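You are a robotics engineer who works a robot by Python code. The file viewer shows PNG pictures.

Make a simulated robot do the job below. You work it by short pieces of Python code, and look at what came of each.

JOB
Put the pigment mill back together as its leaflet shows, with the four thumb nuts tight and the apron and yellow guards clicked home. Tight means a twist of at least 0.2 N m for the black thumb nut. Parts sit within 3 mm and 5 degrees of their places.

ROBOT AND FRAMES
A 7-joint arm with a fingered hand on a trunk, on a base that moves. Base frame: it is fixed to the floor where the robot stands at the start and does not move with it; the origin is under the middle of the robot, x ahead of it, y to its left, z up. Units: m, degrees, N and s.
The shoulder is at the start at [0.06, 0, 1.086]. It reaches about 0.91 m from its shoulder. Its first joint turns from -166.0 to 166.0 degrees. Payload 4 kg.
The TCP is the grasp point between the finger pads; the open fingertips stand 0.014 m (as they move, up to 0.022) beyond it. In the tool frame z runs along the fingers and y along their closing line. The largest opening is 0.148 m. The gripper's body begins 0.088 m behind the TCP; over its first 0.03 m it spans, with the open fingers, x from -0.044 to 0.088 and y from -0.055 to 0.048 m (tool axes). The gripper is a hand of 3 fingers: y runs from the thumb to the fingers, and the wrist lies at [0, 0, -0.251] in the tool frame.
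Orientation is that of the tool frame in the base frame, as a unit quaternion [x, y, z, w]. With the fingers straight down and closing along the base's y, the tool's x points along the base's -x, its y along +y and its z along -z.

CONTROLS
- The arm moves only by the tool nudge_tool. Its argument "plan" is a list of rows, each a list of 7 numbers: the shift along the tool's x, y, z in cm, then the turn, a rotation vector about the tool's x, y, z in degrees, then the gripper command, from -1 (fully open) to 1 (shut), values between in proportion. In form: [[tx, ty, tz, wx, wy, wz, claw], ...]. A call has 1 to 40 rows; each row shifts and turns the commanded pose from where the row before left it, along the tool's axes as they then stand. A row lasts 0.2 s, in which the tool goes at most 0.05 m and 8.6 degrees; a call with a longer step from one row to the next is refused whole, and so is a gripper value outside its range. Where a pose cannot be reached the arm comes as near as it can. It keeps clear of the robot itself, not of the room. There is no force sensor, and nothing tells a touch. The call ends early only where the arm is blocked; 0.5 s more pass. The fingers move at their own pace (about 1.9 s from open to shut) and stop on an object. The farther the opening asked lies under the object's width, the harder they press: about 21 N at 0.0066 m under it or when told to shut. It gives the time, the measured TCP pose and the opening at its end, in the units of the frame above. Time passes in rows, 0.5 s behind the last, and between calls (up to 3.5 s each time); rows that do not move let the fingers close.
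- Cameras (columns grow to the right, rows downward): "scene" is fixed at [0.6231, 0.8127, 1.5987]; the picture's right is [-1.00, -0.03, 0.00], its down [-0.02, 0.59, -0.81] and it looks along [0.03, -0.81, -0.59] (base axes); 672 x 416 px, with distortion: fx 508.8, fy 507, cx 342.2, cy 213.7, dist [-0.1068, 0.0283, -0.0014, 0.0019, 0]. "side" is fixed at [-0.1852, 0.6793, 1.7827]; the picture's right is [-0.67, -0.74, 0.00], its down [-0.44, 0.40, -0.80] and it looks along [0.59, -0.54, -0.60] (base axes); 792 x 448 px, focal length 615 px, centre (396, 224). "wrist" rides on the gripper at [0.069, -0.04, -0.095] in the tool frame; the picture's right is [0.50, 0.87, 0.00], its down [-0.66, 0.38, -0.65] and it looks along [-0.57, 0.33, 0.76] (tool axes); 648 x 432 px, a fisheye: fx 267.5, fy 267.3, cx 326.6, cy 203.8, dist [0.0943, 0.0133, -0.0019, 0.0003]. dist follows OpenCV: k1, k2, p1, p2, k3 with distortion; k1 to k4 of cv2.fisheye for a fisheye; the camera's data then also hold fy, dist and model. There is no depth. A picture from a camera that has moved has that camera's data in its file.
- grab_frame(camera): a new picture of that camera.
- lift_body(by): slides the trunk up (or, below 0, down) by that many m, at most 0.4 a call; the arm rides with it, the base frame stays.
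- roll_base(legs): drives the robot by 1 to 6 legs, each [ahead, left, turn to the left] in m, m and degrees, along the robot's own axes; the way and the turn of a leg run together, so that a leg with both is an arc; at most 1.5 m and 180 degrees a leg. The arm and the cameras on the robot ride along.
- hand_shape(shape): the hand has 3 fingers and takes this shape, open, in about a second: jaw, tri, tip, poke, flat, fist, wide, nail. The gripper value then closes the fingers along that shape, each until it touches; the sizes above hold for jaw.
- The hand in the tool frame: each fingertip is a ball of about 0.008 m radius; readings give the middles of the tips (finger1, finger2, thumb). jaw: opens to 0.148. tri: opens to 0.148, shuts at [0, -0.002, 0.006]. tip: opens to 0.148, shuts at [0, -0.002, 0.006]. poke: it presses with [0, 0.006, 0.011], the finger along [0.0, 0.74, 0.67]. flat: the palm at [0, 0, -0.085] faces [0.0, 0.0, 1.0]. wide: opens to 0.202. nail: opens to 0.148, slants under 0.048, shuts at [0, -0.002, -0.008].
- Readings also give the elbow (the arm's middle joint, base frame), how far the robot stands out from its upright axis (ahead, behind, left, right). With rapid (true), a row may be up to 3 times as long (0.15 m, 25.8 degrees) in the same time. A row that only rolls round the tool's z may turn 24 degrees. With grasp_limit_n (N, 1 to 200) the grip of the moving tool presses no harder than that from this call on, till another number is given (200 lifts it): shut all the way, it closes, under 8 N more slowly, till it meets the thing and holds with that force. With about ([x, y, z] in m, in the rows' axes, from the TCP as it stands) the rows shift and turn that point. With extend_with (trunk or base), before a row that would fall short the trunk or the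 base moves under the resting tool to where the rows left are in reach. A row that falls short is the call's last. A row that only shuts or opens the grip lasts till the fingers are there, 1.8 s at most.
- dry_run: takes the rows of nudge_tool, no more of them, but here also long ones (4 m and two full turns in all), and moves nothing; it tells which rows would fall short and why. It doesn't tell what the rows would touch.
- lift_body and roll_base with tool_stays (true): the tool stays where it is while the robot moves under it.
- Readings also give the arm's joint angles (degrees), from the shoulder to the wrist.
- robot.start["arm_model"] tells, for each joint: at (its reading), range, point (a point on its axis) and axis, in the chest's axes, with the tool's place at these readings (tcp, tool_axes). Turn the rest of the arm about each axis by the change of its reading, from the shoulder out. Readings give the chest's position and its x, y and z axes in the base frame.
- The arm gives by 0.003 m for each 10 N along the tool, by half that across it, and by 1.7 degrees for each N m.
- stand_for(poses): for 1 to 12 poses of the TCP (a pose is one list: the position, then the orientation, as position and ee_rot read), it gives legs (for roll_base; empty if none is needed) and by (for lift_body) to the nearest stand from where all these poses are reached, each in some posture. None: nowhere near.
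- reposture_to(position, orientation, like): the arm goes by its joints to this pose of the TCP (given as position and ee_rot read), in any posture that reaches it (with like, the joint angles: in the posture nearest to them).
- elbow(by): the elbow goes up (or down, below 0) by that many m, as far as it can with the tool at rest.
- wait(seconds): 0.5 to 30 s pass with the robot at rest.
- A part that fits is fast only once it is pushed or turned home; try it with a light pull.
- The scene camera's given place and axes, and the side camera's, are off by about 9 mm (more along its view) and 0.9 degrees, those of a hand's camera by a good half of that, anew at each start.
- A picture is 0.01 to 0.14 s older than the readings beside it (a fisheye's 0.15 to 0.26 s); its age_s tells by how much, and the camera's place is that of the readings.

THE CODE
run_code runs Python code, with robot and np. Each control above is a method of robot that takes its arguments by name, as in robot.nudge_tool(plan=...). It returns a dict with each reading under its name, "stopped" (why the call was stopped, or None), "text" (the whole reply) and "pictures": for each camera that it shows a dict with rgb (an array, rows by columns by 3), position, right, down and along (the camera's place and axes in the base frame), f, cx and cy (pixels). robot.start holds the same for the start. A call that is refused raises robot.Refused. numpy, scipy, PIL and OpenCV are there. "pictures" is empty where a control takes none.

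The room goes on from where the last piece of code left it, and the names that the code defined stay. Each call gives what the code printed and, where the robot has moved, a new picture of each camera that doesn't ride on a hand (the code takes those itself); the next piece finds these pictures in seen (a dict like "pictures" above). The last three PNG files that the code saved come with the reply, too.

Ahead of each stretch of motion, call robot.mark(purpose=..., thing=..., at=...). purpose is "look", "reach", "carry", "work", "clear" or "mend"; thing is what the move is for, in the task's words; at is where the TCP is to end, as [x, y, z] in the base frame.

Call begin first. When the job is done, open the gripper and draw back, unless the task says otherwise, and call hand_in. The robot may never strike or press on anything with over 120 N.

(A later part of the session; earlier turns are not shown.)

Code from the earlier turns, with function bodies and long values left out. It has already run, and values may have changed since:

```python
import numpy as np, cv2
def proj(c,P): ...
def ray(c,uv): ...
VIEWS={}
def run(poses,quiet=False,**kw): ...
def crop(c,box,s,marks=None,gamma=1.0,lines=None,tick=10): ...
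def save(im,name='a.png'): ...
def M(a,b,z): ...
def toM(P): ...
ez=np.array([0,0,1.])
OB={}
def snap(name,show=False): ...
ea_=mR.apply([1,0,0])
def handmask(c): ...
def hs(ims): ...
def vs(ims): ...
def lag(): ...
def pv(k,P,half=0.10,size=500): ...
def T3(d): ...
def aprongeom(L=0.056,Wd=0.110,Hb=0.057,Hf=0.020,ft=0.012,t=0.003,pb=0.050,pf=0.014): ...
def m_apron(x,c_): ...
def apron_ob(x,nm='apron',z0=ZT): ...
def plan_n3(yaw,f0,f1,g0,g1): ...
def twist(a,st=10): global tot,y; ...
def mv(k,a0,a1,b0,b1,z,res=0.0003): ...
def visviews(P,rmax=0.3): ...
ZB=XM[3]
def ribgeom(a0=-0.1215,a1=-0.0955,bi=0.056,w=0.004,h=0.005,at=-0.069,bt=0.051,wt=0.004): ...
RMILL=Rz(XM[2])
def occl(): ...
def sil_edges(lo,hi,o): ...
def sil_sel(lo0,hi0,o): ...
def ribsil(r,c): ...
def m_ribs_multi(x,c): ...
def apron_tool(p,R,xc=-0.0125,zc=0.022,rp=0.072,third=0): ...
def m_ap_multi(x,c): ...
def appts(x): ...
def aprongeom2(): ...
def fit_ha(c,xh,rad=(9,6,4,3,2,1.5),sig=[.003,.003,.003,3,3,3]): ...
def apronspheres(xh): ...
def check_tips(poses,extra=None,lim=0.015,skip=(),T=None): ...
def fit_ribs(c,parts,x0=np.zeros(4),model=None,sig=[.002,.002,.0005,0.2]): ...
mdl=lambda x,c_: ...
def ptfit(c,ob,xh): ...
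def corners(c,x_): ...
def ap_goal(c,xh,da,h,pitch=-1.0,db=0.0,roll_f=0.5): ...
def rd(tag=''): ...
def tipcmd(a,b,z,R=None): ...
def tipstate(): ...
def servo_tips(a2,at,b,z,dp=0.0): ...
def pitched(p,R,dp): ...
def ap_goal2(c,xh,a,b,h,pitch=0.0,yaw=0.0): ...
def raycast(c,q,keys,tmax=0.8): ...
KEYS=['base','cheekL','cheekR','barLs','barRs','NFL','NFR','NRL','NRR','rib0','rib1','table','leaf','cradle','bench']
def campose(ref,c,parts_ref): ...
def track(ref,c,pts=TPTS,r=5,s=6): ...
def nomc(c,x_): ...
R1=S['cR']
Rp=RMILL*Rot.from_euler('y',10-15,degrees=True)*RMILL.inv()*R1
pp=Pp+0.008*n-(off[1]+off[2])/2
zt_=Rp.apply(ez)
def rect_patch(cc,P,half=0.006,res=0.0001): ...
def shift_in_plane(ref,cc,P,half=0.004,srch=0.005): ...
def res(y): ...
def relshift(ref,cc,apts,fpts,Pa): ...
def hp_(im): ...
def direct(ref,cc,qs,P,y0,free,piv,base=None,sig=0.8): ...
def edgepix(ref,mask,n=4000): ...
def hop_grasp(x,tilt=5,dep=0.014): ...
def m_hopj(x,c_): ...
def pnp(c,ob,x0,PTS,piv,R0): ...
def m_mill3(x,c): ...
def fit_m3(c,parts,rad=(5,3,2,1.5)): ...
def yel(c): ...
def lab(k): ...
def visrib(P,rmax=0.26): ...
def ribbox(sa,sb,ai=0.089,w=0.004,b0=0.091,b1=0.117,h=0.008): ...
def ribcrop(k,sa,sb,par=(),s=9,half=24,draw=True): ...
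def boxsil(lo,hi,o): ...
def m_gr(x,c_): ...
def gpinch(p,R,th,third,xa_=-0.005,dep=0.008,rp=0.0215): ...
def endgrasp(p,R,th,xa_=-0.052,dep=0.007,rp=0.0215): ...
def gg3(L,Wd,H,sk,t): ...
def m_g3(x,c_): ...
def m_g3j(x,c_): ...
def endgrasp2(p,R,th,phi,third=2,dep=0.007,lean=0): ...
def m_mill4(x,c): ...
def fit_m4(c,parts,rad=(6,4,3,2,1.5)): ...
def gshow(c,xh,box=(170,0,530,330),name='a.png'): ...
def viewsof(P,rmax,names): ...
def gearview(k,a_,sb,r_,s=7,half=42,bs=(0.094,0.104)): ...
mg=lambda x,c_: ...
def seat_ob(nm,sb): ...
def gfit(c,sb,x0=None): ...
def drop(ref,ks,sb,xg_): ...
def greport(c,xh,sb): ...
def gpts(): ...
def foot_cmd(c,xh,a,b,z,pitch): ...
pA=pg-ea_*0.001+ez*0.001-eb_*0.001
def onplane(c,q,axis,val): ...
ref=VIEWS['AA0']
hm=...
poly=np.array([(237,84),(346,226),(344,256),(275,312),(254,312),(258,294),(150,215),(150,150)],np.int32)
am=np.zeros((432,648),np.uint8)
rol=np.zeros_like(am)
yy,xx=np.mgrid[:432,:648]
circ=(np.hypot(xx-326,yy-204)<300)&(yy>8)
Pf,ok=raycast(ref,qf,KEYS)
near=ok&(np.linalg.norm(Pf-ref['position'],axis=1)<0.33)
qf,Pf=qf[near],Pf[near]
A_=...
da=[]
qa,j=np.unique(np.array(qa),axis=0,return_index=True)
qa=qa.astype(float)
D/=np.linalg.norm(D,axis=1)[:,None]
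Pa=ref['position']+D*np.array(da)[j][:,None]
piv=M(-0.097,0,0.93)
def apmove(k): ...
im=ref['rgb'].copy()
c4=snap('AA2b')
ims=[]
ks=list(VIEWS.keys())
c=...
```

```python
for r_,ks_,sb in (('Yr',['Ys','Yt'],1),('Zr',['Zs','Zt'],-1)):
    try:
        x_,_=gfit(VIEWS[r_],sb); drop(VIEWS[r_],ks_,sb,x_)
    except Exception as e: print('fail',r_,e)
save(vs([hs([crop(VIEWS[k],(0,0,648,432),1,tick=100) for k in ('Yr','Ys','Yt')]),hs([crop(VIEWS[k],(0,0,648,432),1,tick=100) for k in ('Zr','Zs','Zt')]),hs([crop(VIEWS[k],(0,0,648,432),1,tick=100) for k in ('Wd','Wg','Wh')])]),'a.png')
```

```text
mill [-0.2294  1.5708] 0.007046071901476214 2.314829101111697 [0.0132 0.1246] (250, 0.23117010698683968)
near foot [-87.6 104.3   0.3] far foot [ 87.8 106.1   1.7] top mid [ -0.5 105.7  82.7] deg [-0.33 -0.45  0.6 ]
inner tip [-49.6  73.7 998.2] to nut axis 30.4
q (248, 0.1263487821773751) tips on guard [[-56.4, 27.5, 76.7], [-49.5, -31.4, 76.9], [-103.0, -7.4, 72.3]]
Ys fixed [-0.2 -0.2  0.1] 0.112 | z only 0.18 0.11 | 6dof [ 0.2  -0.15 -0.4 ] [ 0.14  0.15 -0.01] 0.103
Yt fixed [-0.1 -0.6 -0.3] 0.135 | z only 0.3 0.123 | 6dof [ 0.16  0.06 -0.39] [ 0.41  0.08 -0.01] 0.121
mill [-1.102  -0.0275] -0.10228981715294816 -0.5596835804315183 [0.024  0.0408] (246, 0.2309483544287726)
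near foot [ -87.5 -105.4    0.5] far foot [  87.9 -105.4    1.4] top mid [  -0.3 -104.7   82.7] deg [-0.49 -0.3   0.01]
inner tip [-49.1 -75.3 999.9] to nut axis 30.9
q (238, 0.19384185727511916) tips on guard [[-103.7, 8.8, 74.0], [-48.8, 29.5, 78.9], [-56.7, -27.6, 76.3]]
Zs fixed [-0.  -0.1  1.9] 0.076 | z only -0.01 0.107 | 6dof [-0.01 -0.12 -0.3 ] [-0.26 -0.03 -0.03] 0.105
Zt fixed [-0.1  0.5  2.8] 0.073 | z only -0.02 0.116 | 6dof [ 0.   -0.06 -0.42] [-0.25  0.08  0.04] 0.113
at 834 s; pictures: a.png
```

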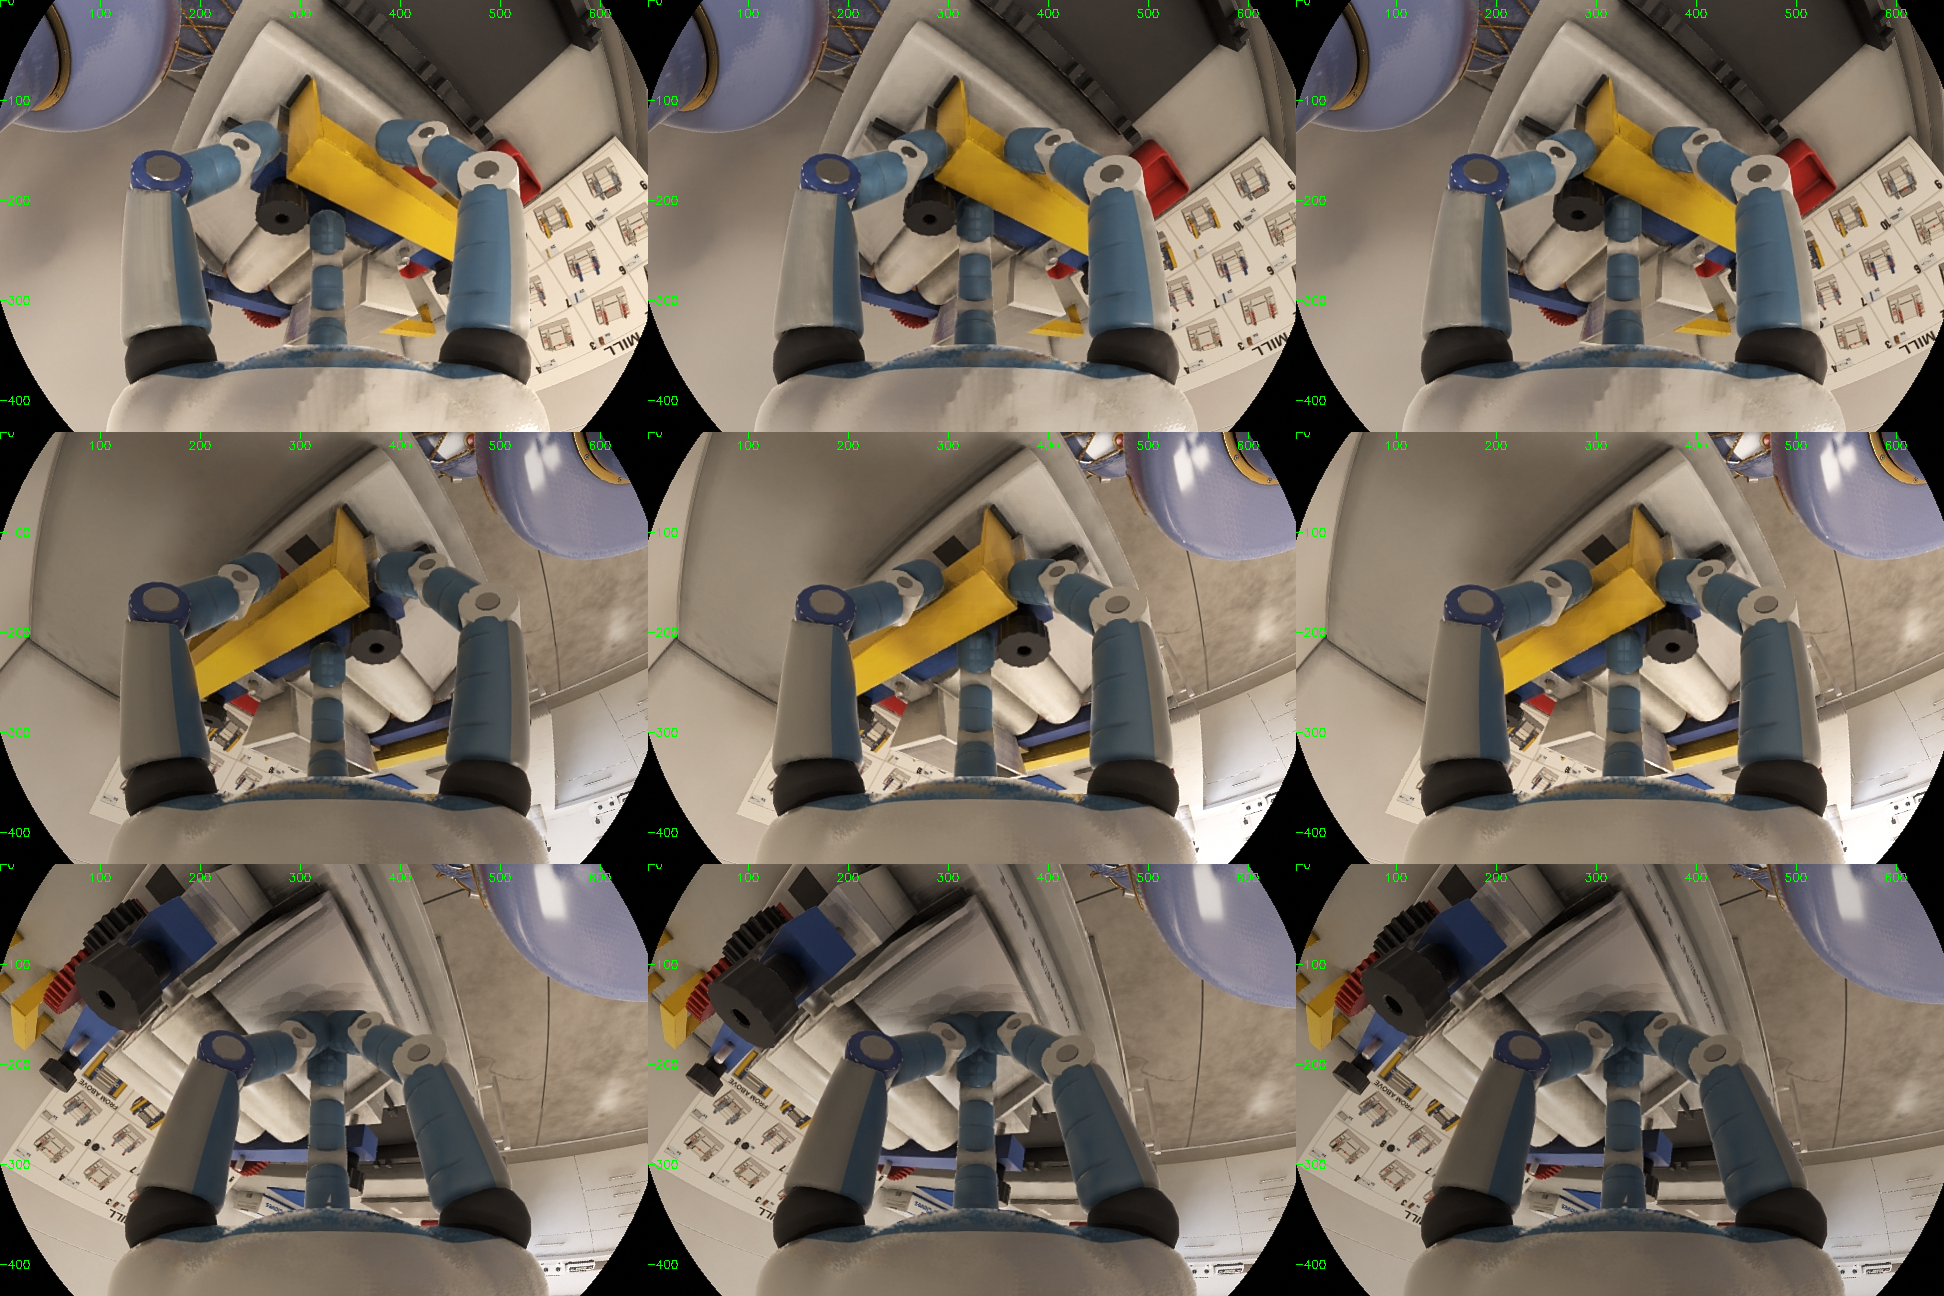

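```python
qf0,Pf0=qf.copy(),Pf.copy()
keep=~((qf0[:,0]<155)&(qf0[:,1]<125))&(qf0[:,1]<333)&~((qf0[:,0]>340)&(qf0[:,1]<170))
qf,Pf=qf0[keep],Pf0[keep]
# add the right rib's corner and the base's top front edge
ex=np.zeros((432,648),np.uint8); cv2.fillPoly(ex,[np.array([(200,92),(224,78),(231,88),(205,108)],np.int32)],1)
qe=np.argwhere(ex)[:,::-1].astype(float); Pe,ok=raycast(ref,qe,KEYS); qf=np.vstack([qf,qe[ok]]); Pf=np.vstack([Pf,Pe[ok]])
for k in ('AA1c','AA2','Va','Vb','Vc','Vd','Wb','Wa'):
    try: apmove(k)
    except Exception as e: print(k,e)
save(vs([hs([crop(VIEWS[k],(190,60,370,330),2.6,tick=50,gamma=0.8) for k in ks_]) for ks_ in (('Va','Vb','Vc','Vd'),('Wb','AA0','AA1c','AA2'))]),'a.png')
```

```text
AA1c fixed [ 0.1 -0.  -0.2] [-0.02  0.04  0.04] 0.082 3dof [-0.42  0.04 -0.1 ] 0.055 6dof [-0.64 -0.49  0.09] [-0.07  0.06  0.52] 0.041
AA2 fixed [ 0.2  0.1 -0.3] [0.06 0.33 0.32] 0.165 3dof [-1.21  0.78  2.41] 0.147 6dof [-1.24  0.18  3.23] [-2.44 -1.87 -0.59] 0.096
Va fixed [ 0.1 -0.   1.3] [-0.   -0.01  0.04] 0.151 3dof [ 0.34  0.72 -0.13] 0.061 6dof [0.1  0.13 0.08] [-0.09 -0.1   0.47] 0.05
Vb fixed [ 0.4  0.6 -0.2] [-0.02 -0.07  0.05] 0.148 3dof [-0.5   0.38  0.59] 0.077 6dof [-0.89  0.07  1.15] [-0.95 -0.04 -0.43] 0.072
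Vc fixed [-0.3  1.1 -0.1] [ 0.03 -0.04  0.14] 0.153 3dof [-2.4  -0.67  2.55] 0.119 6dof [-1.32 -0.07  2.08] [-0.98 -2.23 -0.79] 0.087
Vd fixed [ 0.3  0.6 -0.7] [0.04 0.11 0.12] 0.196 3dof [-1.3   0.63  2.29] 0.157 6dof [-1.41  0.06  3.7 ] [-2.84 -0.96 -0.57] 0.108
Wb fixed [-0.  -0.2 -0.1] [0.01 0.23 0.02] 0.138 3dof [-0.08  0.25  1.13] 0.063 6dof [-0.15  0.22  1.2 ] [-0.09 -0.07 -0.24] 0.06
Wa fixed [ 0.3  0.5 -0.7] [ 0.09 -0.    0.04] 0.186 3dof [0.22 0.23 2.28] 0.157 6dof [-0.35 -0.34  3.01] [-1.14 -0.41 -0.5 ] 0.155
at 834 s; pictures: a.png
```

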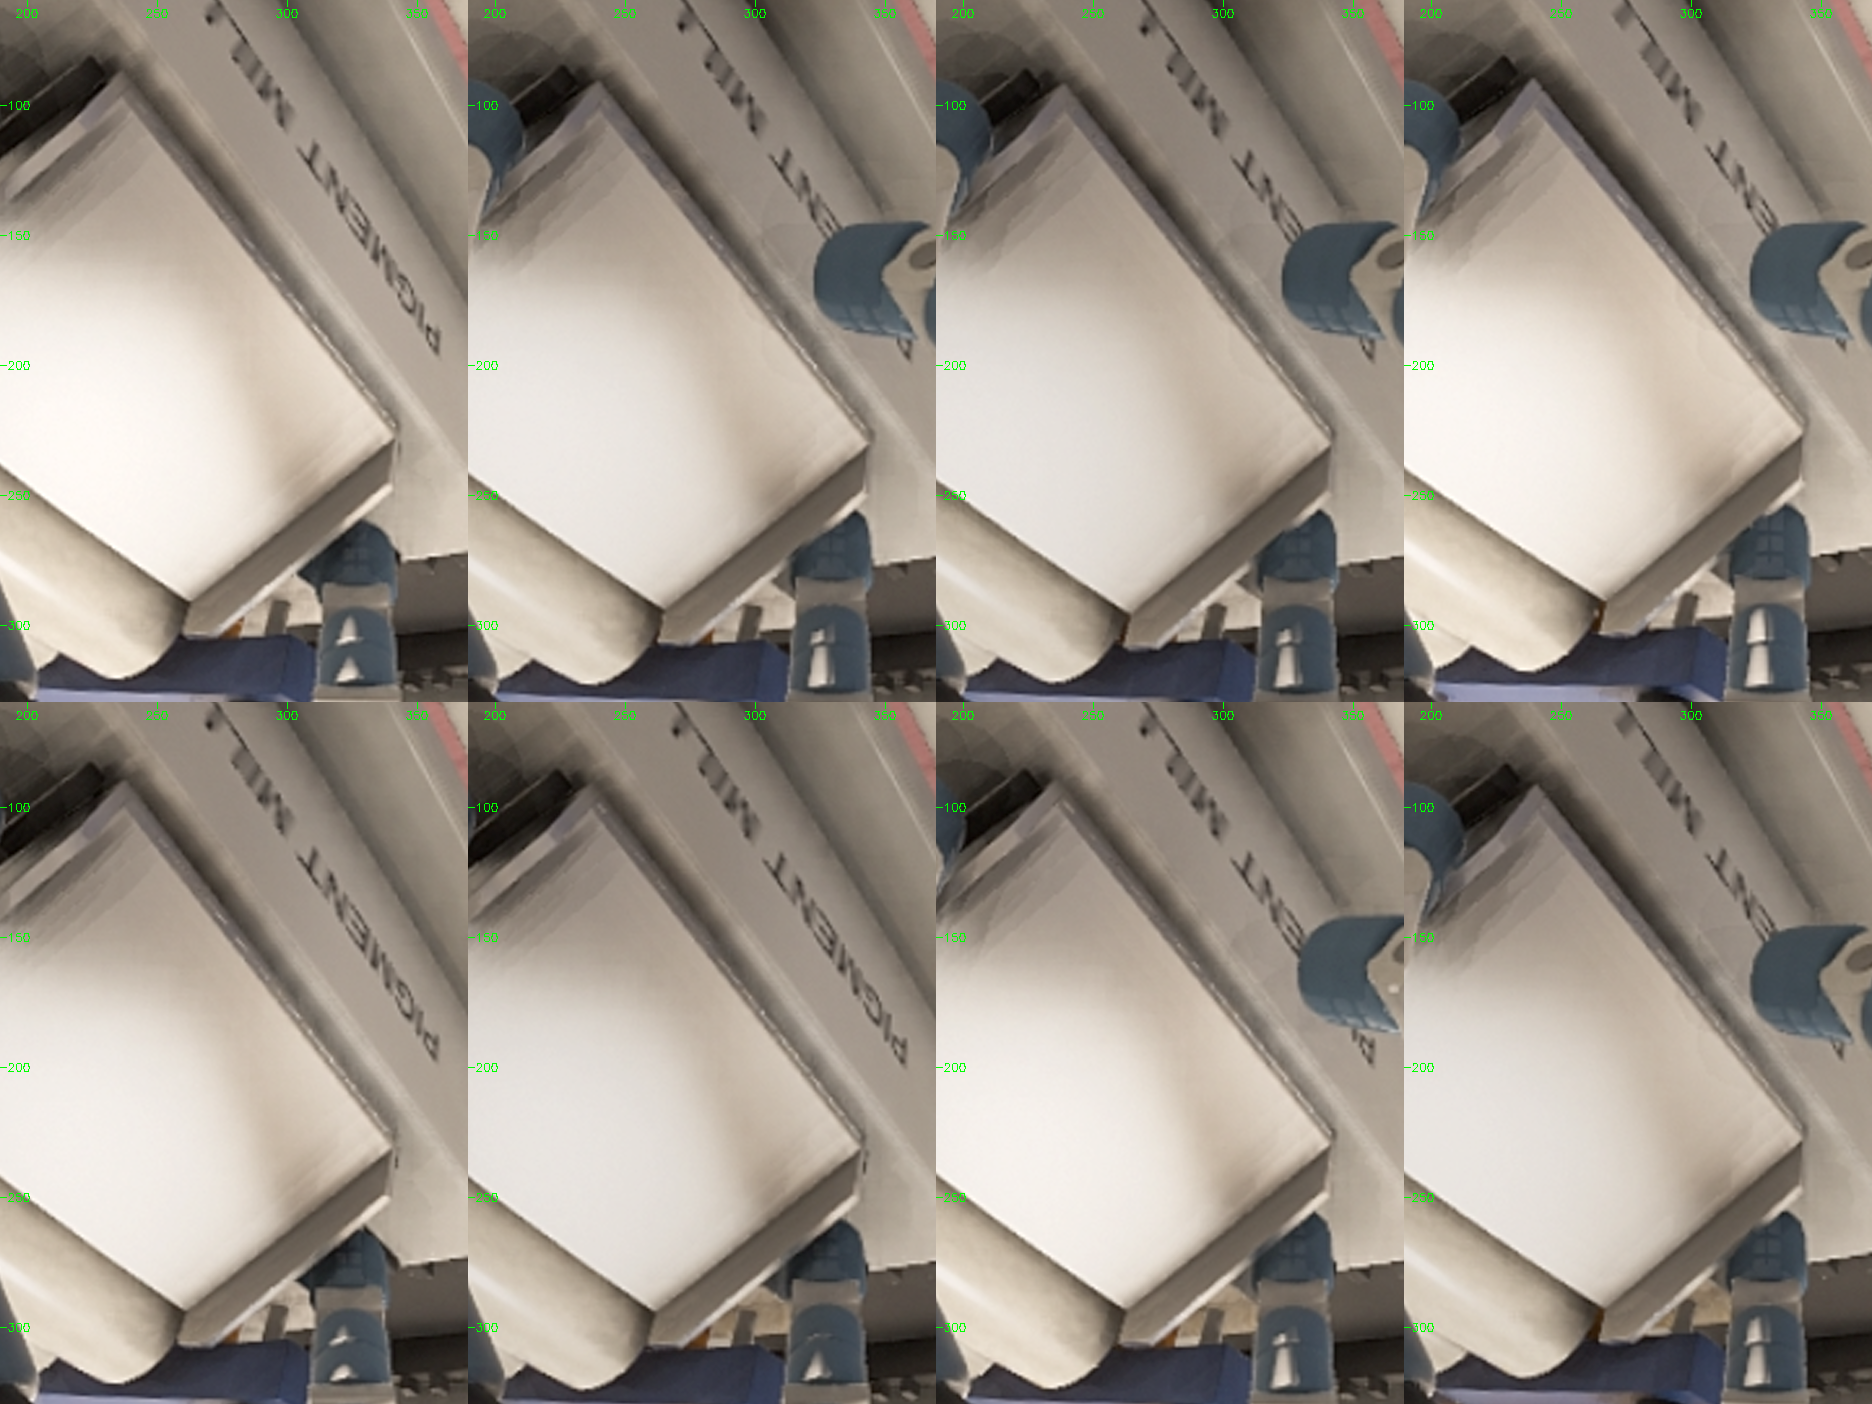

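```python
def aptrace(rk,ks,excl=(),show=None,dz=0.001):
    rf=VIEWS[rk]; hm=np.ones((432,648),np.uint8)
    for k in [rk]+list(ks):
        VIEWS[k].pop('hm',None); hm&=cv2.erode(handmask(VIEWS[k]).astype(np.uint8),np.ones((11,11)))
    qa=[];da=[]; V_={k:M(*(v+[0,0,dz])) for k,v in A_.items()}
    V_['rrt']=M(*(A_['lrt']*[1,-1,1]+[0,0,dz])); V_['rfb']=M(-0.127,-0.0535,ZB+dz); V_['lfb']=M(-0.127,0.0535,ZB+dz)
    for a,b in (('rf','lf'),('lf','lr'),('lr','lrt'),('lrt','lrt2'),('lrt2','lft'),('lft','lf'),('lr','rr'),('rf','rft'),('rft','rrt2'),('rrt2','rrt'),('rrt','rr'),('rf','rr')):
        Pw=np.linspace(V_[a],V_[b],200)
        for q,P in zip(proj(rf,Pw),Pw):
            for dx in range(-4,5):
                for dy in range(-4,5):
                    x_,y_=int(round(q[0]+dx)),int(round(q[1]+dy))
                    if 4<=y_<428 and 0<=x_<648 and hm[y_,x_]: qa.append((x_,y_)); da.append(np.linalg.norm(P-rf['position']))
    qa,j=np.unique(np.array(qa),axis=0,return_index=True); qa=qa.astype(float); D=np.array([np.ravel(ray(rf,x)) for x in qa]); D/=np.linalg.norm(D,axis=1)[:,None]; Pa=rf['position']+D*np.array(da)[j][:,None]
    am=np.zeros((432,648),np.uint8); cv2.fillConvexPoly(am,cv2.convexHull(qa.astype(np.int32)),1)
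    qf=edgepix(rf,hm*(1-cv2.dilate(am,np.ones((7,7))))*circ); Pf,ok=raycast(rf,qf,KEYS+[k for k in OB if k.startswith(('seat','gear','roll'))]); near=ok&(np.linalg.norm(Pf-rf['position'],axis=1)<0.25); qf,Pf=qf[near],Pf[near]
    for k in ks:
        cc=VIEWS[k]; y,_=direct(rf,cc,qf,Pf,np.zeros(6),list(range(6)),piv,sig=2.5); y,e=direct(rf,cc,qf,Pf,y,list(range(6)),piv)
        y6,_=direct(rf,cc,qa,Pa,np.zeros(6),[0,1,2],piv,base=(y,piv),sig=2); y3,e3=direct(rf,cc,qa,Pa,y6,[0,1,2],piv,base=(y,piv)); y6,e6=direct(rf,cc,qa,Pa,y3,list(range(6)),piv,base=(y,piv))
        print(k,'defl',np.round(RMILL.inv().apply(cc['tp']-cc['cp'])*1000,1),'rot',np.round(np.degrees(RMILL.inv().apply((cc['tR']*cc['cR'].inv()).as_rotvec())),1),'fix',round(e,3),'3dof',np.round(RMILL.inv().apply(y3[:3]),2),round(e3,3),'6dof',np.round(RMILL.inv().apply(y6[:3]),2),np.round(np.degrees(RMILL.inv().apply(y6[3:]*0.01)),2),round(e6,3))
    if show:
        im=rf['rgb'].copy(); im[qf[:,1].astype(int),qf[:,0].astype(int)]=(0,255,0); im[qa[:,1].astype(int),qa[:,0].astype(int)]//=2
        save(crop(im,(0,0,648,432),2,tick=50),show)
aptrace('Wd',['We','Wf','Wg','Wh','Wi'],show='a.png')
aptrace('Uy0',['Uy'])
for k in ('Wd','Uy0','Yn','Yo','Yp','Yq','Zn','Zo','Zq'):
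    cc=VIEWS[k]; print(k,'defl',np.round(RMILL.inv().apply(cc['tp']-cc['cp'])*1000,1),'rot',np.round(np.degrees(RMILL.inv().apply((cc['tR']*cc['cR'].inv()).as_rotvec())),1))
print([k for k in OB])
```

```text
We defl [-0.7  1.2  4.2] rot [0.  0.1 0.2] fix 0.169 3dof [ 0.19 -0.28 -1.12] 0.053 6dof [ 0.27 -0.23 -1.16] [ 0.07 -0.22  0.03] 0.052
Wf defl [-0.5  0.1  9.3] rot [ 0.1 -0.3  0.1] fix 0.178 3dof [ 0.17 -0.28 -1.13] 0.055 6dof [ 0.27 -0.26 -1.18] [ 0.03 -0.39  0.02] 0.053
Wg defl [-1.7 -0.2 13.9] rot [-0.1 -0.8 -0. ] fix 0.209 3dof [ 0.06 -0.29 -1.16] 0.064 6dof [ 0.19 -0.32 -1.2 ] [-0.04 -0.68 -0.01] 0.061
Wh defl [-0.3  1.6  0. ] rot [-0.1  0.4  0. ] fix 0.16 3dof [ 0.11 -0.33 -1.09] 0.054 6dof [ 0.16 -0.27 -1.15] [ 0.05 -0.12  0.08] 0.053
Wi defl [-0.3  1.6  0. ] rot [-0.1  0.4  0. ] fix 0.16 3dof [ 0.11 -0.32 -1.1 ] 0.053 6dof [ 0.16 -0.26 -1.16] [ 0.06 -0.11  0.08] 0.053
Uy defl [-4.7  0.9 17.2] rot [-0.1 -0.9 -0.3] fix 0.122 3dof [-0.03 -0.02 -0.11] 0.04 6dof [ 0.11 -0.07 -0.11] [-0.05 -0.73 -0.08] 0.038
Wd defl [1.4 1.1 0. ] rot [0.1 0.5 0.2]
Uy0 defl [-0.2  0.7  3.2] rot [-0.1  0.2  0. ]
Yn defl [-0.7  1.9 -0.1] rot [ 0.1  0.2 -0. ]
Yo defl [0.7 1.1 1.7] rot [-0.  0. -0.]
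Yp defl [0.8 1.  8.3] rot [ 0.1 -0.1 -0.2]
Yq defl [ 0.8  1.5 -1.2] rot [0.1 0.3 0.1]
Zn defl [0.6 1.4 0. ] rot [-0.   0.5  0.1]
Zo defl [ 1.   2.2 10.3] rot [-0.  -0.1  0.1]
Zq defl [1.  1.3 0.9] rot [-0.   0.5  0.1]
['table', 'wallR', 'wallB', 'bench', 'trayN', 'trayF', 'trayL', 'trayR', 'base', 'cheekL', 'studFL', 'studNL', 'cheekR', 'studFR', 'studNR', 'seat-11', 'leaf', 'seat-1-1', 'seat1-1', 'seat0-1', 'seat11', 'seat01', 'cradle', 'seatR0', 'seatR0_s', 'seatR0_g1', 'seatR1', 'seatR1_s', 'seatR1_g-1', 'seatR1_g1', 'seatR2', 'seatR2_s', 'seatR2_g-1', 'barLs', 'pinL', 'plate', 'gusset', 'barRs', 'pinR', 'NRR', 'NFR', 'NRL', 'NFL', 'rib0', 'rib1', 'rib2', 'apronSP0', 'apronSF0-1', 'apronSF01', 'apronSP1', 'apronSF1-1', 'apronSF11', 'apronSP2', 'apronSF2-1', 'apronSF21', 'apronSP3', 'apronSF3-1', 'apronSF31', 'apronSP4', 'apronSF4-1', 'apronSF41', 'apronSP5', 'apronSF5-1', 'apronSF51', 'hopS0', 'hopS1', 'hopS2', 'hopS3', 'hopSear', 'gL', 'gL_a', 'gL_b', 'gR', 'gR_a', 'gR_b']
at 834 s; pictures: a.png
```

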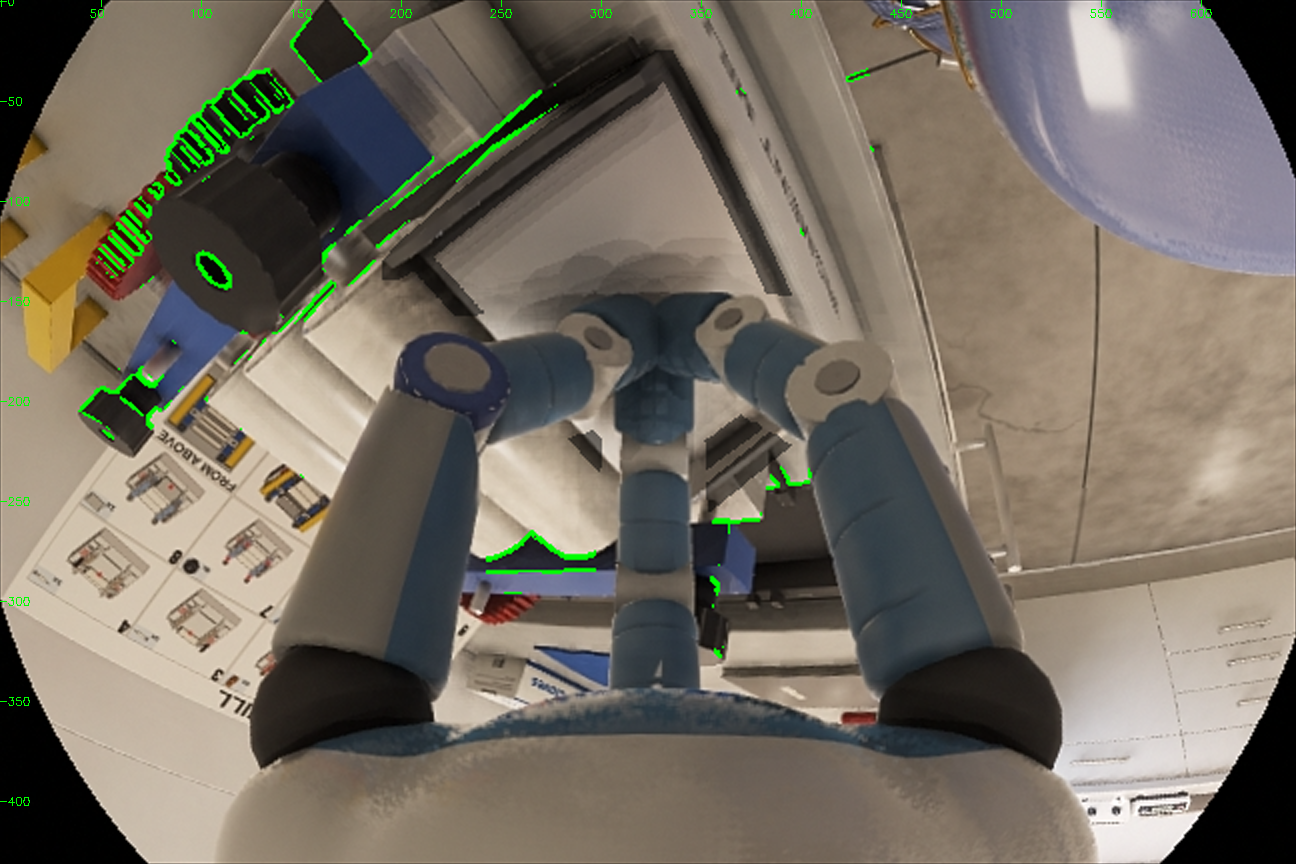

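```python
ks=list(VIEWS.keys()); i1=ks.index('Wb')
for k in ks[i1-62:i1+1]:
    cc=VIEWS[k]; T=toM(cc['P']+cc['Rt'].apply(np.array(cc['tips'])))*1000
    print(k,np.round(toM(cc['P'])*1000,1),'defl',np.round(RMILL.inv().apply(cc['tp']-cc['cp'])*1000,1),'sep',round(np.linalg.norm(T[1]-T[2]),1),np.round(T[1:,[0,2]],1).tolist())
for r_,ks_,sb in (('Yn',['Yo','Yp','Yq'],1),('Zn',['Zo','Zq'],-1)):
    try:
        x_,_=gfit(VIEWS[r_],sb); drop(VIEWS[r_],ks_,sb,x_)
    except Exception as e: print('fail',r_,e)
```

```text
Th [-140.9    1.7  951.3] defl [-0.3  0.3 -0.5] sep 117.8 [[-111.9, 952.6], [-110.6, 950.0]]
Ti [-142.     1.5  943.4] defl [-1.3  0.   0.3] sep 119.6 [[-109.0, 944.1], [-113.7, 942.2]]
Tj [-138.1    0.7  940.8] defl [-3.3 -0.4  3.1] sep 119.6 [[-106.5, 941.8], [-108.4, 940.1]]
Tk [-137.2    0.8  943.9] defl [ 0.1  0.7 -0.6] sep 119.6 [[-113.6, 943.4], [-108.3, 943.3]]
Tl [-137.     2.2  959.8] defl [-0.3  0.1  1.1] sep 119.6 [[-111.8, 960.5], [-109.8, 959.4]]
Tm [-134.4    1.8  943.8] defl [-1.8  0.7  7.5] sep 119.3 [[-108.6, 948.1], [-108.4, 944.5]]
Tn [-138.2    0.9  942. ] defl [-1.1 -0.2  2.2] sep 119.4 [[-116.3, 943.0], [-111.6, 942.0]]
To [-133.1    2.4  953.3] defl [-1.9 -0.4  0.1] sep 119.5 [[-107.8, 955.3], [-109.1, 953.9]]
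Tp [-133.2    2.8  941.3] defl [-1.7  0.5  5.3] sep 119.5 [[-105.9, 943.0], [-109.1, 942.2]]
Tq [-136.     2.2  955.1] defl [-1.9  1.2  0.1] sep 119.0 [[-108.3, 954.2], [-110.9, 953.4]]
Tr [-136.2    0.1  952.7] defl [-0.6 -0.1  0.1] sep 120.5 [[-105.5, 954.6], [-109.4, 953.2]]
Ts [-138.5    1.5  945.2] defl [-0.9 -0.3  0. ] sep 119.4 [[-109.3, 947.1], [-110.8, 945.9]]
Tt [-136.4    0.4  939.6] defl [ 0.7 -0.9  3.1] sep 120.1 [[-109.5, 940.9], [-108.2, 940.2]]
Tu [-136.2    1.1  941.5] defl [ 1.  -0.6 -1.6] sep 119.8 [[-109.9, 942.8], [-108.5, 941.8]]
Tv [-136.5    0.8  944.4] defl [ 0.1 -0.2 -0.7] sep 119.3 [[-112.8, 946.4], [-108.7, 945.4]]
Tw [-137.4    1.7  953.9] defl [-1.6  0.7  0.5] sep 119.5 [[-113.6, 955.7], [-111.4, 955.1]]
Tx [-134.3    1.4  950.9] defl [-0.7  0.7 -0.4] sep 118.0 [[-108.4, 952.8], [-109.6, 952.3]]
Ty [-136.8    0.3  947.7] defl [-2.5  0.3  1.8] sep 119.8 [[-111.4, 949.6], [-111.1, 949.5]]
Tz [-134.8    1.7  944.3] defl [ 0.1  0.7 -0.3] sep 120.5 [[-107.7, 945.9], [-108.2, 944.9]]
Ua [-134.6    1.4  939.1] defl [-0.9  0.8  6.1] sep 120.5 [[-107.6, 940.9], [-107.9, 940.2]]
Ub [-134.8    2.   940.9] defl [-0.7  0.7 -0.4] sep 120.5 [[-107.8, 942.3], [-107.9, 941.6]]
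Uc [-135.6    1.9  942.8] defl [-1.1  1.3 -0.4] sep 120.0 [[-107.8, 945.1], [-108.9, 943.5]]
Ud [-134.8    1.8  937.5] defl [-0.9  1.8 10.6] sep 118.8 [[-108.3, 939.3], [-109.3, 939.0]]
Ue [-135.3    1.2  943.4] defl [-1.   0.3  0.4] sep 118.4 [[-110.6, 945.7], [-109.7, 944.3]]
Uf [-135.5    1.4  985.1] defl [-0.6 -0.5 -0.4] sep 119.6 [[-110.8, 987.5], [-109.9, 985.3]]
Ug [-135.     1.8  954.4] defl [0.4 1.  1. ] sep 119.6 [[-110.3, 956.7], [-109.4, 955.1]]
Uh [-136.     2.1  938.8] defl [-0.3  1.1  1.6] sep 119.6 [[-109.1, 941.7], [-110.1, 939.3]]
Ui [-137.2    1.6  943.8] defl [-1.9  1.5  0.7] sep 119.6 [[-110.1, 946.2], [-111.5, 944.4]]
Uj [-136.6    2.   954.3] defl [-1.2  0.8  0.7] sep 119.6 [[-109.5, 956.9], [-111.0, 954.9]]
Uk0 [-136.7    2.3  945.9] defl [-0.9  1.6  1.1] sep 119.6 [[-109.6, 948.5], [-111.0, 946.6]]
Uk1 [-137.5    1.8  943.8] defl [-1.5  1.1  0.9] sep 119.6 [[-110.4, 946.3], [-111.9, 944.5]]
Uk2 [-136.8    1.8  941.9] defl [-1.   0.6  1. ] sep 119.6 [[-109.7, 944.4], [-111.1, 942.5]]
Uk3 [-136.7    2.2  940.5] defl [-0.5  1.8  1.9] sep 119.6 [[-109.6, 943.2], [-111.0, 941.2]]
Uk4 [-136.4    2.1  939.7] defl [-0.3  1.9  2.3] sep 119.6 [[-109.4, 942.4], [-110.7, 940.4]]
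Ul [-135.6    1.5  938.4] defl [-0.2  0.9  8.6] sep 119.6 [[-108.6, 941.4], [-109.8, 939.4]]
Um [-135.9    1.4  941.9] defl [-0.8  0.3  3. ] sep 119.3 [[-108.8, 944.5], [-110.7, 942.4]]
Un [-135.4    1.5  942.2] defl [-0.7  0.3  3. ] sep 119.3 [[-108.4, 944.8], [-110.3, 942.6]]
Uo [-135.7    2.1  955. ] defl [-0.3  1.4  1.9] sep 119.0 [[-109.8, 957.7], [-110.5, 955.5]]
Up [-134.3    1.5  938.1] defl [-0.2  0.3  3.9] sep 119.0 [[-108.4, 941.2], [-109.0, 938.9]]
Uq [-148.2    0.7  939.9] defl [ 0.6 -0.3 -0.4] sep 141.4 [[-107.0, 943.0], [-106.4, 939.9]]
Ur [-147.6    1.4  942.8] defl [-0.1  0.9  1.4] sep 124.4 [[-111.5, 944.3], [-110.5, 941.7]]
Us0 [-147.8    1.4  942.7] defl [-0.3  0.9  1.3] sep 125.5 [[-111.7, 944.2], [-110.5, 941.2]]
Us [-150.9    1.9  942.2] defl [-1.1  1.4  0.6] sep 126.6 [[-114.8, 943.6], [-113.5, 941.3]]
Ut0 [-147.3    0.5  942.3] defl [-0.   0.2 -0.1] sep 122.1 [[-111.2, 943.8], [-112.1, 941.7]]
Ut [-147.7    0.3  948.2] defl [0.3 0.5 0.7] sep 120.6 [[-113.1, 948.8], [-114.3, 947.4]]
Uu0 [-145.    -0.4  941.2] defl [0.5 0.2 3.1] sep 121.2 [[-110.4, 942.3], [-111.8, 940.8]]
Uu [-145.7    0.6  940.7] defl [0.6 0.5 1.7] sep 124.8 [[-110.6, 942.2], [-109.8, 940.9]]
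Uv [-149.4    0.7  942.7] defl [-0.1 -0.  -0.4] sep 139.2 [[-108.1, 946.1], [-110.7, 941.1]]
Uw [-105.2   -2.1  977.1] defl [-2.  -2.5 13.2] sep 80.6 [[-84.3, 975.5], [-78.3, 982.6]]
Ux [-110.8    0.5  987.9] defl [0.4 2.2 0.3] sep 59.4 [[-102.3, 983.6], [-83.9, 988.6]]
Uy0 [-103.8    0.8  962.6] defl [-0.2  0.7  3.2] sep 10.6 [[-99.2, 956.8], [-100.2, 958.1]]
Uy [-102.4    0.9  961.3] defl [-4.7  0.9 17.2] sep 10.5 [[-98.6, 958.5], [-98.7, 956.8]]
Va [-147.2    1.4  944. ] defl [-0.3  1.3  2.7] sep 139.2 [[-105.7, 947.1], [-106.8, 944.1]]
Vb [-146.3    0.4  941.5] defl [0.7 0.2 1.6] sep 121.6 [[-111.0, 943.4], [-112.0, 941.3]]
Vc [-148.7    0.9  942.2] defl [1.4 1.  1.6] sep 122.0 [[-112.5, 943.9], [-114.3, 942.0]]
Vd [-147.     1.   945.3] defl [ 0.4  0.7 -0.1] sep 122.1 [[-111.7, 946.6], [-112.7, 945.1]]
Ve [-140.9    2.2  942.3] defl [ 0.1 -0.6  2.4] sep 119.9 [[-111.1, 943.3], [-112.8, 942.4]]
Vf [-141.7    2.6  955.5] defl [-0.3 -0.   0.6] sep 118.9 [[-106.5, 956.0], [-114.5, 955.8]]
Vg [-144.8   -0.2  954.6] defl [-0.5  1.3 -0.7] sep 118.0 [[-110.2, 957.9], [-115.2, 954.0]]
Vh [-145.6   -2.6  947.6] defl [0.1 1.2 0.8] sep 118.0 [[-113.0, 950.9], [-114.2, 948.6]]
Vi [-143.6   -1.6  943.3] defl [1.1 1.6 0. ] sep 118.5 [[-110.0, 946.3], [-112.2, 944.3]]
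Wa [-143.6   -1.6  943.3] defl [1.1 1.6 0. ] sep 118.5 [[-110.0, 946.3], [-112.2, 944.3]]
Wb [-147.7    0.8  942.2] defl [0.  0.3 0.2] sep 138.7 [[-105.5, 944.8], [-107.6, 940.8]]
mill [ 0.1438 -2.5287] 0.1766275774721635 -1.145753923833438 [-0.2073  0.2207] (175, 0.16373371572274967)
near foot [-87.  108.5   5. ] far foot [ 88.4 109.4   6.1] top mid [  0.2 108.4  87.2] deg [ 0.37 -0.37  0.27]
inner tip [   2.3  104.  1019.6] to nut axis 87.3
q (193, 0.11812409162219561) tips on guard [[1.5, 5.8, 93.5], [2.2, -4.4, 93.6], [-7.4, -0.5, 93.4]]
Yo fixed [ 0.3  0.2 -0.1] 0.159 | z only -0.76 0.056 | 6dof [-0.26 -0.26 -1.19] [-0.06  0.16 -0.02] 0.05
Yp fixed [ 0.9 -0.  -0.4] 0.163 | z only -0.68 0.055 | 6dof [-0.19 -0.21 -1.18] [0.04 0.04 0.01] 0.051
Yq fixed [ 0.2 -0.1  0. ] 0.069 | z only -0.65 0.048 | 6dof [-0.14 -0.39 -0.85] [-0.26  0.16 -0.04] 0.045
mill [-0.7132  0.2111] -0.02445173395656386 1.5044811244356717 [0.1117 0.0083] (175, 0.15228709502283602)
near foot [ -87.1 -105.9    2.4] far foot [  88.3 -106.     3.5] top mid [   0.1 -105.    84.6] deg [-0.64 -0.35 -0.04]
inner tip [   2.3  -98.3 1015.4] to nut axis 85.5
q (204, 0.11840605546626269) tips on guard [[-7.2, 1.2, 94.1], [2.3, 6.6, 92.0], [1.3, -4.6, 92.6]]
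Zo fixed [ 0.7  0.1 -0.5] 0.131 | z only -1.67 0.069 | 6dof [-0.4  -0.02 -1.32] [0.17 0.21 0.06] 0.047
Zq fixed [0.3 0.1 0.1] 0.069 | z only -1.4 0.064 | 6dof [-0.35  0.08 -1.09] [0.2  0.16 0.07] 0.048
at 834 s; pictures: none, as the robot has not moved
```

```python
for k in ('Uq','Ur','Us0','Us','Ut0','Ut','Uu0','Uu','Uv','Va','Wb'):
    try: apmove(k)
    except Exception as e: print(k,e)
save(vs([hs([crop(VIEWS[k],(140,60,380,330),1.9,tick=50,gamma=0.8) for k in ks_]) for ks_ in (('Uq','Ur','Us0','Us'),('Ut0','Ut','Uu','Uv'))]),'a.png')
```

```text
Uq fixed [ 0.6 -0.8 -0.7] [ 0.01 -0.13  0.08] 0.146 3dof [0.11 0.09 0.  ] 0.043 6dof [ 0.13  0.06 -0.03] [0.07 0.04 0.16] 0.043
Ur fixed [-0.2 -0.1 -0.4] [0.05 0.02 0.08] 0.159 3dof [0.1  0.11 0.13] 0.045 6dof [0.18 0.14 0.05] [ 0.04 -0.05  0.16] 0.044
Us0 fixed [-0.1 -0.  -0.4] [0.06 0.01 0.08] 0.153 3dof [0.1  0.14 0.11] 0.046 6dof [0.02 0.03 0.18] [-0.06  0.07  0.11] 0.045
Us fixed [-0.3  0.2 -0.7] [-0.03  0.01  0.06] 0.157 3dof [-0.11  0.1   0.19] 0.044 6dof [-0.12  0.01  0.21] [-0.05 -0.03  0.14] 0.042
Ut0 fixed [ 0.6 -0.4 -0.4] [0.01 0.01 0.07] 0.145 3dof [0.09 0.13 0.07] 0.044 6dof [0.12 0.11 0.06] [-0.03 -0.04  0.08] 0.043
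Ut fixed [ 0.3  0.4 -0.3] [0.15 0.18 0.11] 0.206 3dof [-0.93  1.02  3.2 ] 0.148 6dof [-1.93  0.    4.86] [-2.79 -0.7  -0.76] 0.114
Uu0 fixed [ 1.2  0.8 -1.1] [ 0.   -0.01  0.02] 0.155 3dof [-0.09  0.22  0.32] 0.064 6dof [-0.29  0.09  0.56] [-0.41 -0.06 -0.35] 0.061
Uu fixed [ 0.7 -0.  -0.5] [ 0.06 -0.05  0.09] 0.157 3dof [ 0.52  0.77 -0.13] 0.054 6dof [0.32 0.49 0.04] [-0.09  0.15  0.26] 0.05
Uv fixed [ 0.6 -0.3 -0.4] [0.03 0.09 0.06] 0.136 3dof [ 0.73  1.3  -0.19] 0.06 6dof [ 0.52  0.72 -0.01] [ 0.   -0.05  0.54] 0.048
Va fixed [ 0.1 -0.   1.3] [-0.   -0.01  0.04] 0.151 3dof [ 0.34  0.72 -0.13] 0.061 6dof [0.1  0.13 0.08] [-0.09 -0.1   0.47] 0.05
Wb fixed [-0.  -0.2 -0.1] [0.01 0.23 0.02] 0.138 3dof [-0.08  0.25  1.13] 0.063 6dof [-0.15  0.22  1.2 ] [-0.09 -0.07 -0.24] 0.06
at 834 s; pictures: a.png
```

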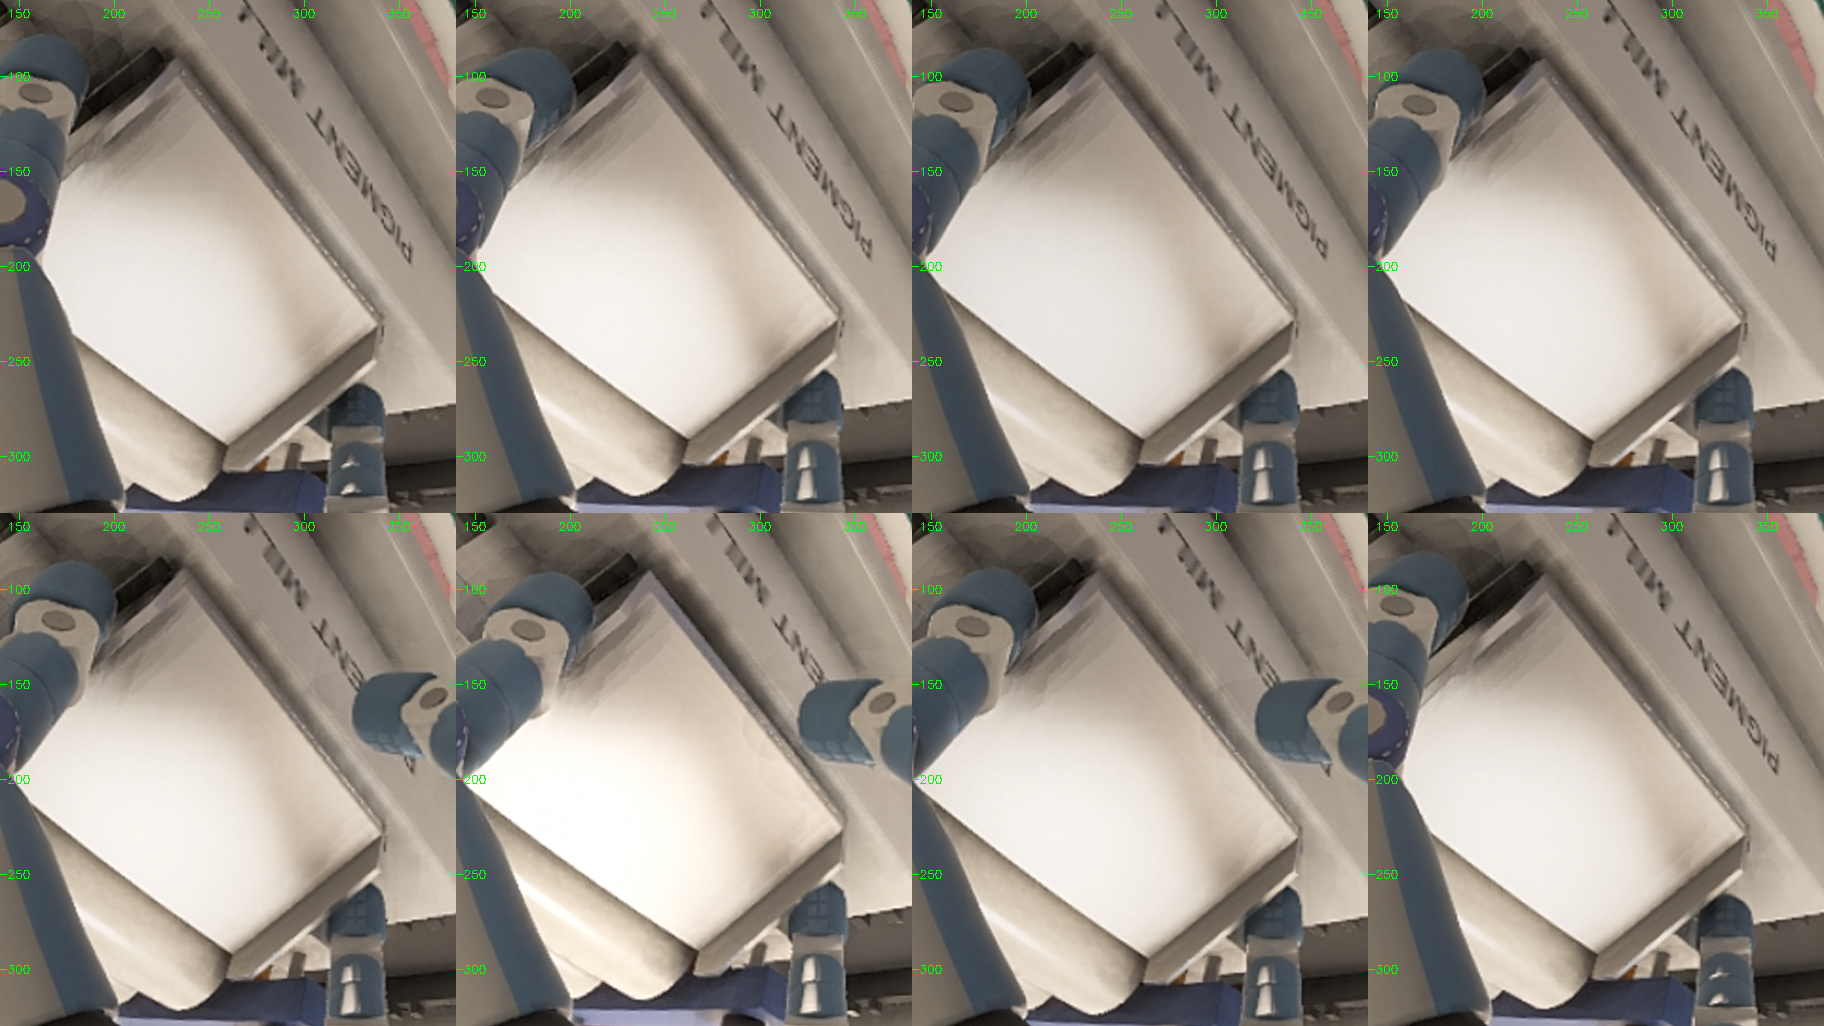

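```python
robot.mark(purpose="mend",thing="apron (set level and grip to lift clear)",at=(pA+0.002*ea_).tolist())
run([(pA+0.002*ez,R1,1.0),(pA,R1,1.0),(pA,R1,1.0)],grasp_limit_n=1,quiet=True)
run([(pA+0.001*ea_,R1,1.0),(pA+0.002*ea_,R1,1.0),(pA+0.002*ea_,R1,1.0),(pA+0.002*ea_,R1,1.0)],grasp_limit_n=10)
rd(); c=snap('AB0'); c.pop('hm',None); apmove('AB0')
save(crop(c,(100,20,450,380),2.5,tick=20),'a.png')
```

```text
t 836.1 stop None p [ 0.4649 -0.1188  0.9416] err mm [ 2.2 -1.2  0.7] deg [-0.37  0.03 -0.14] w 0.081 q [12.4, -24.6, 14.5, 144.3, 8.7, 49.9, -122.6] trunk [-0.434, 0.156]
 defl [ 1.8 -1.8  0.7] tips [[-110.1, 60.4, 942.5], [-110.3, -60.0, 941.5]] f2 [-60.3, 38.0, 6.1]
AB0 fixed [ 0.4 -0.1 -0.5] [-0.04  0.05  0.15] 0.143 3dof [-0.58  0.88  0.97] 0.13 6dof [-0.81  0.46  1.37] [-1.17 -0.32  0.21] 0.109
at 836 s; pictures: scene, side, a.png
```

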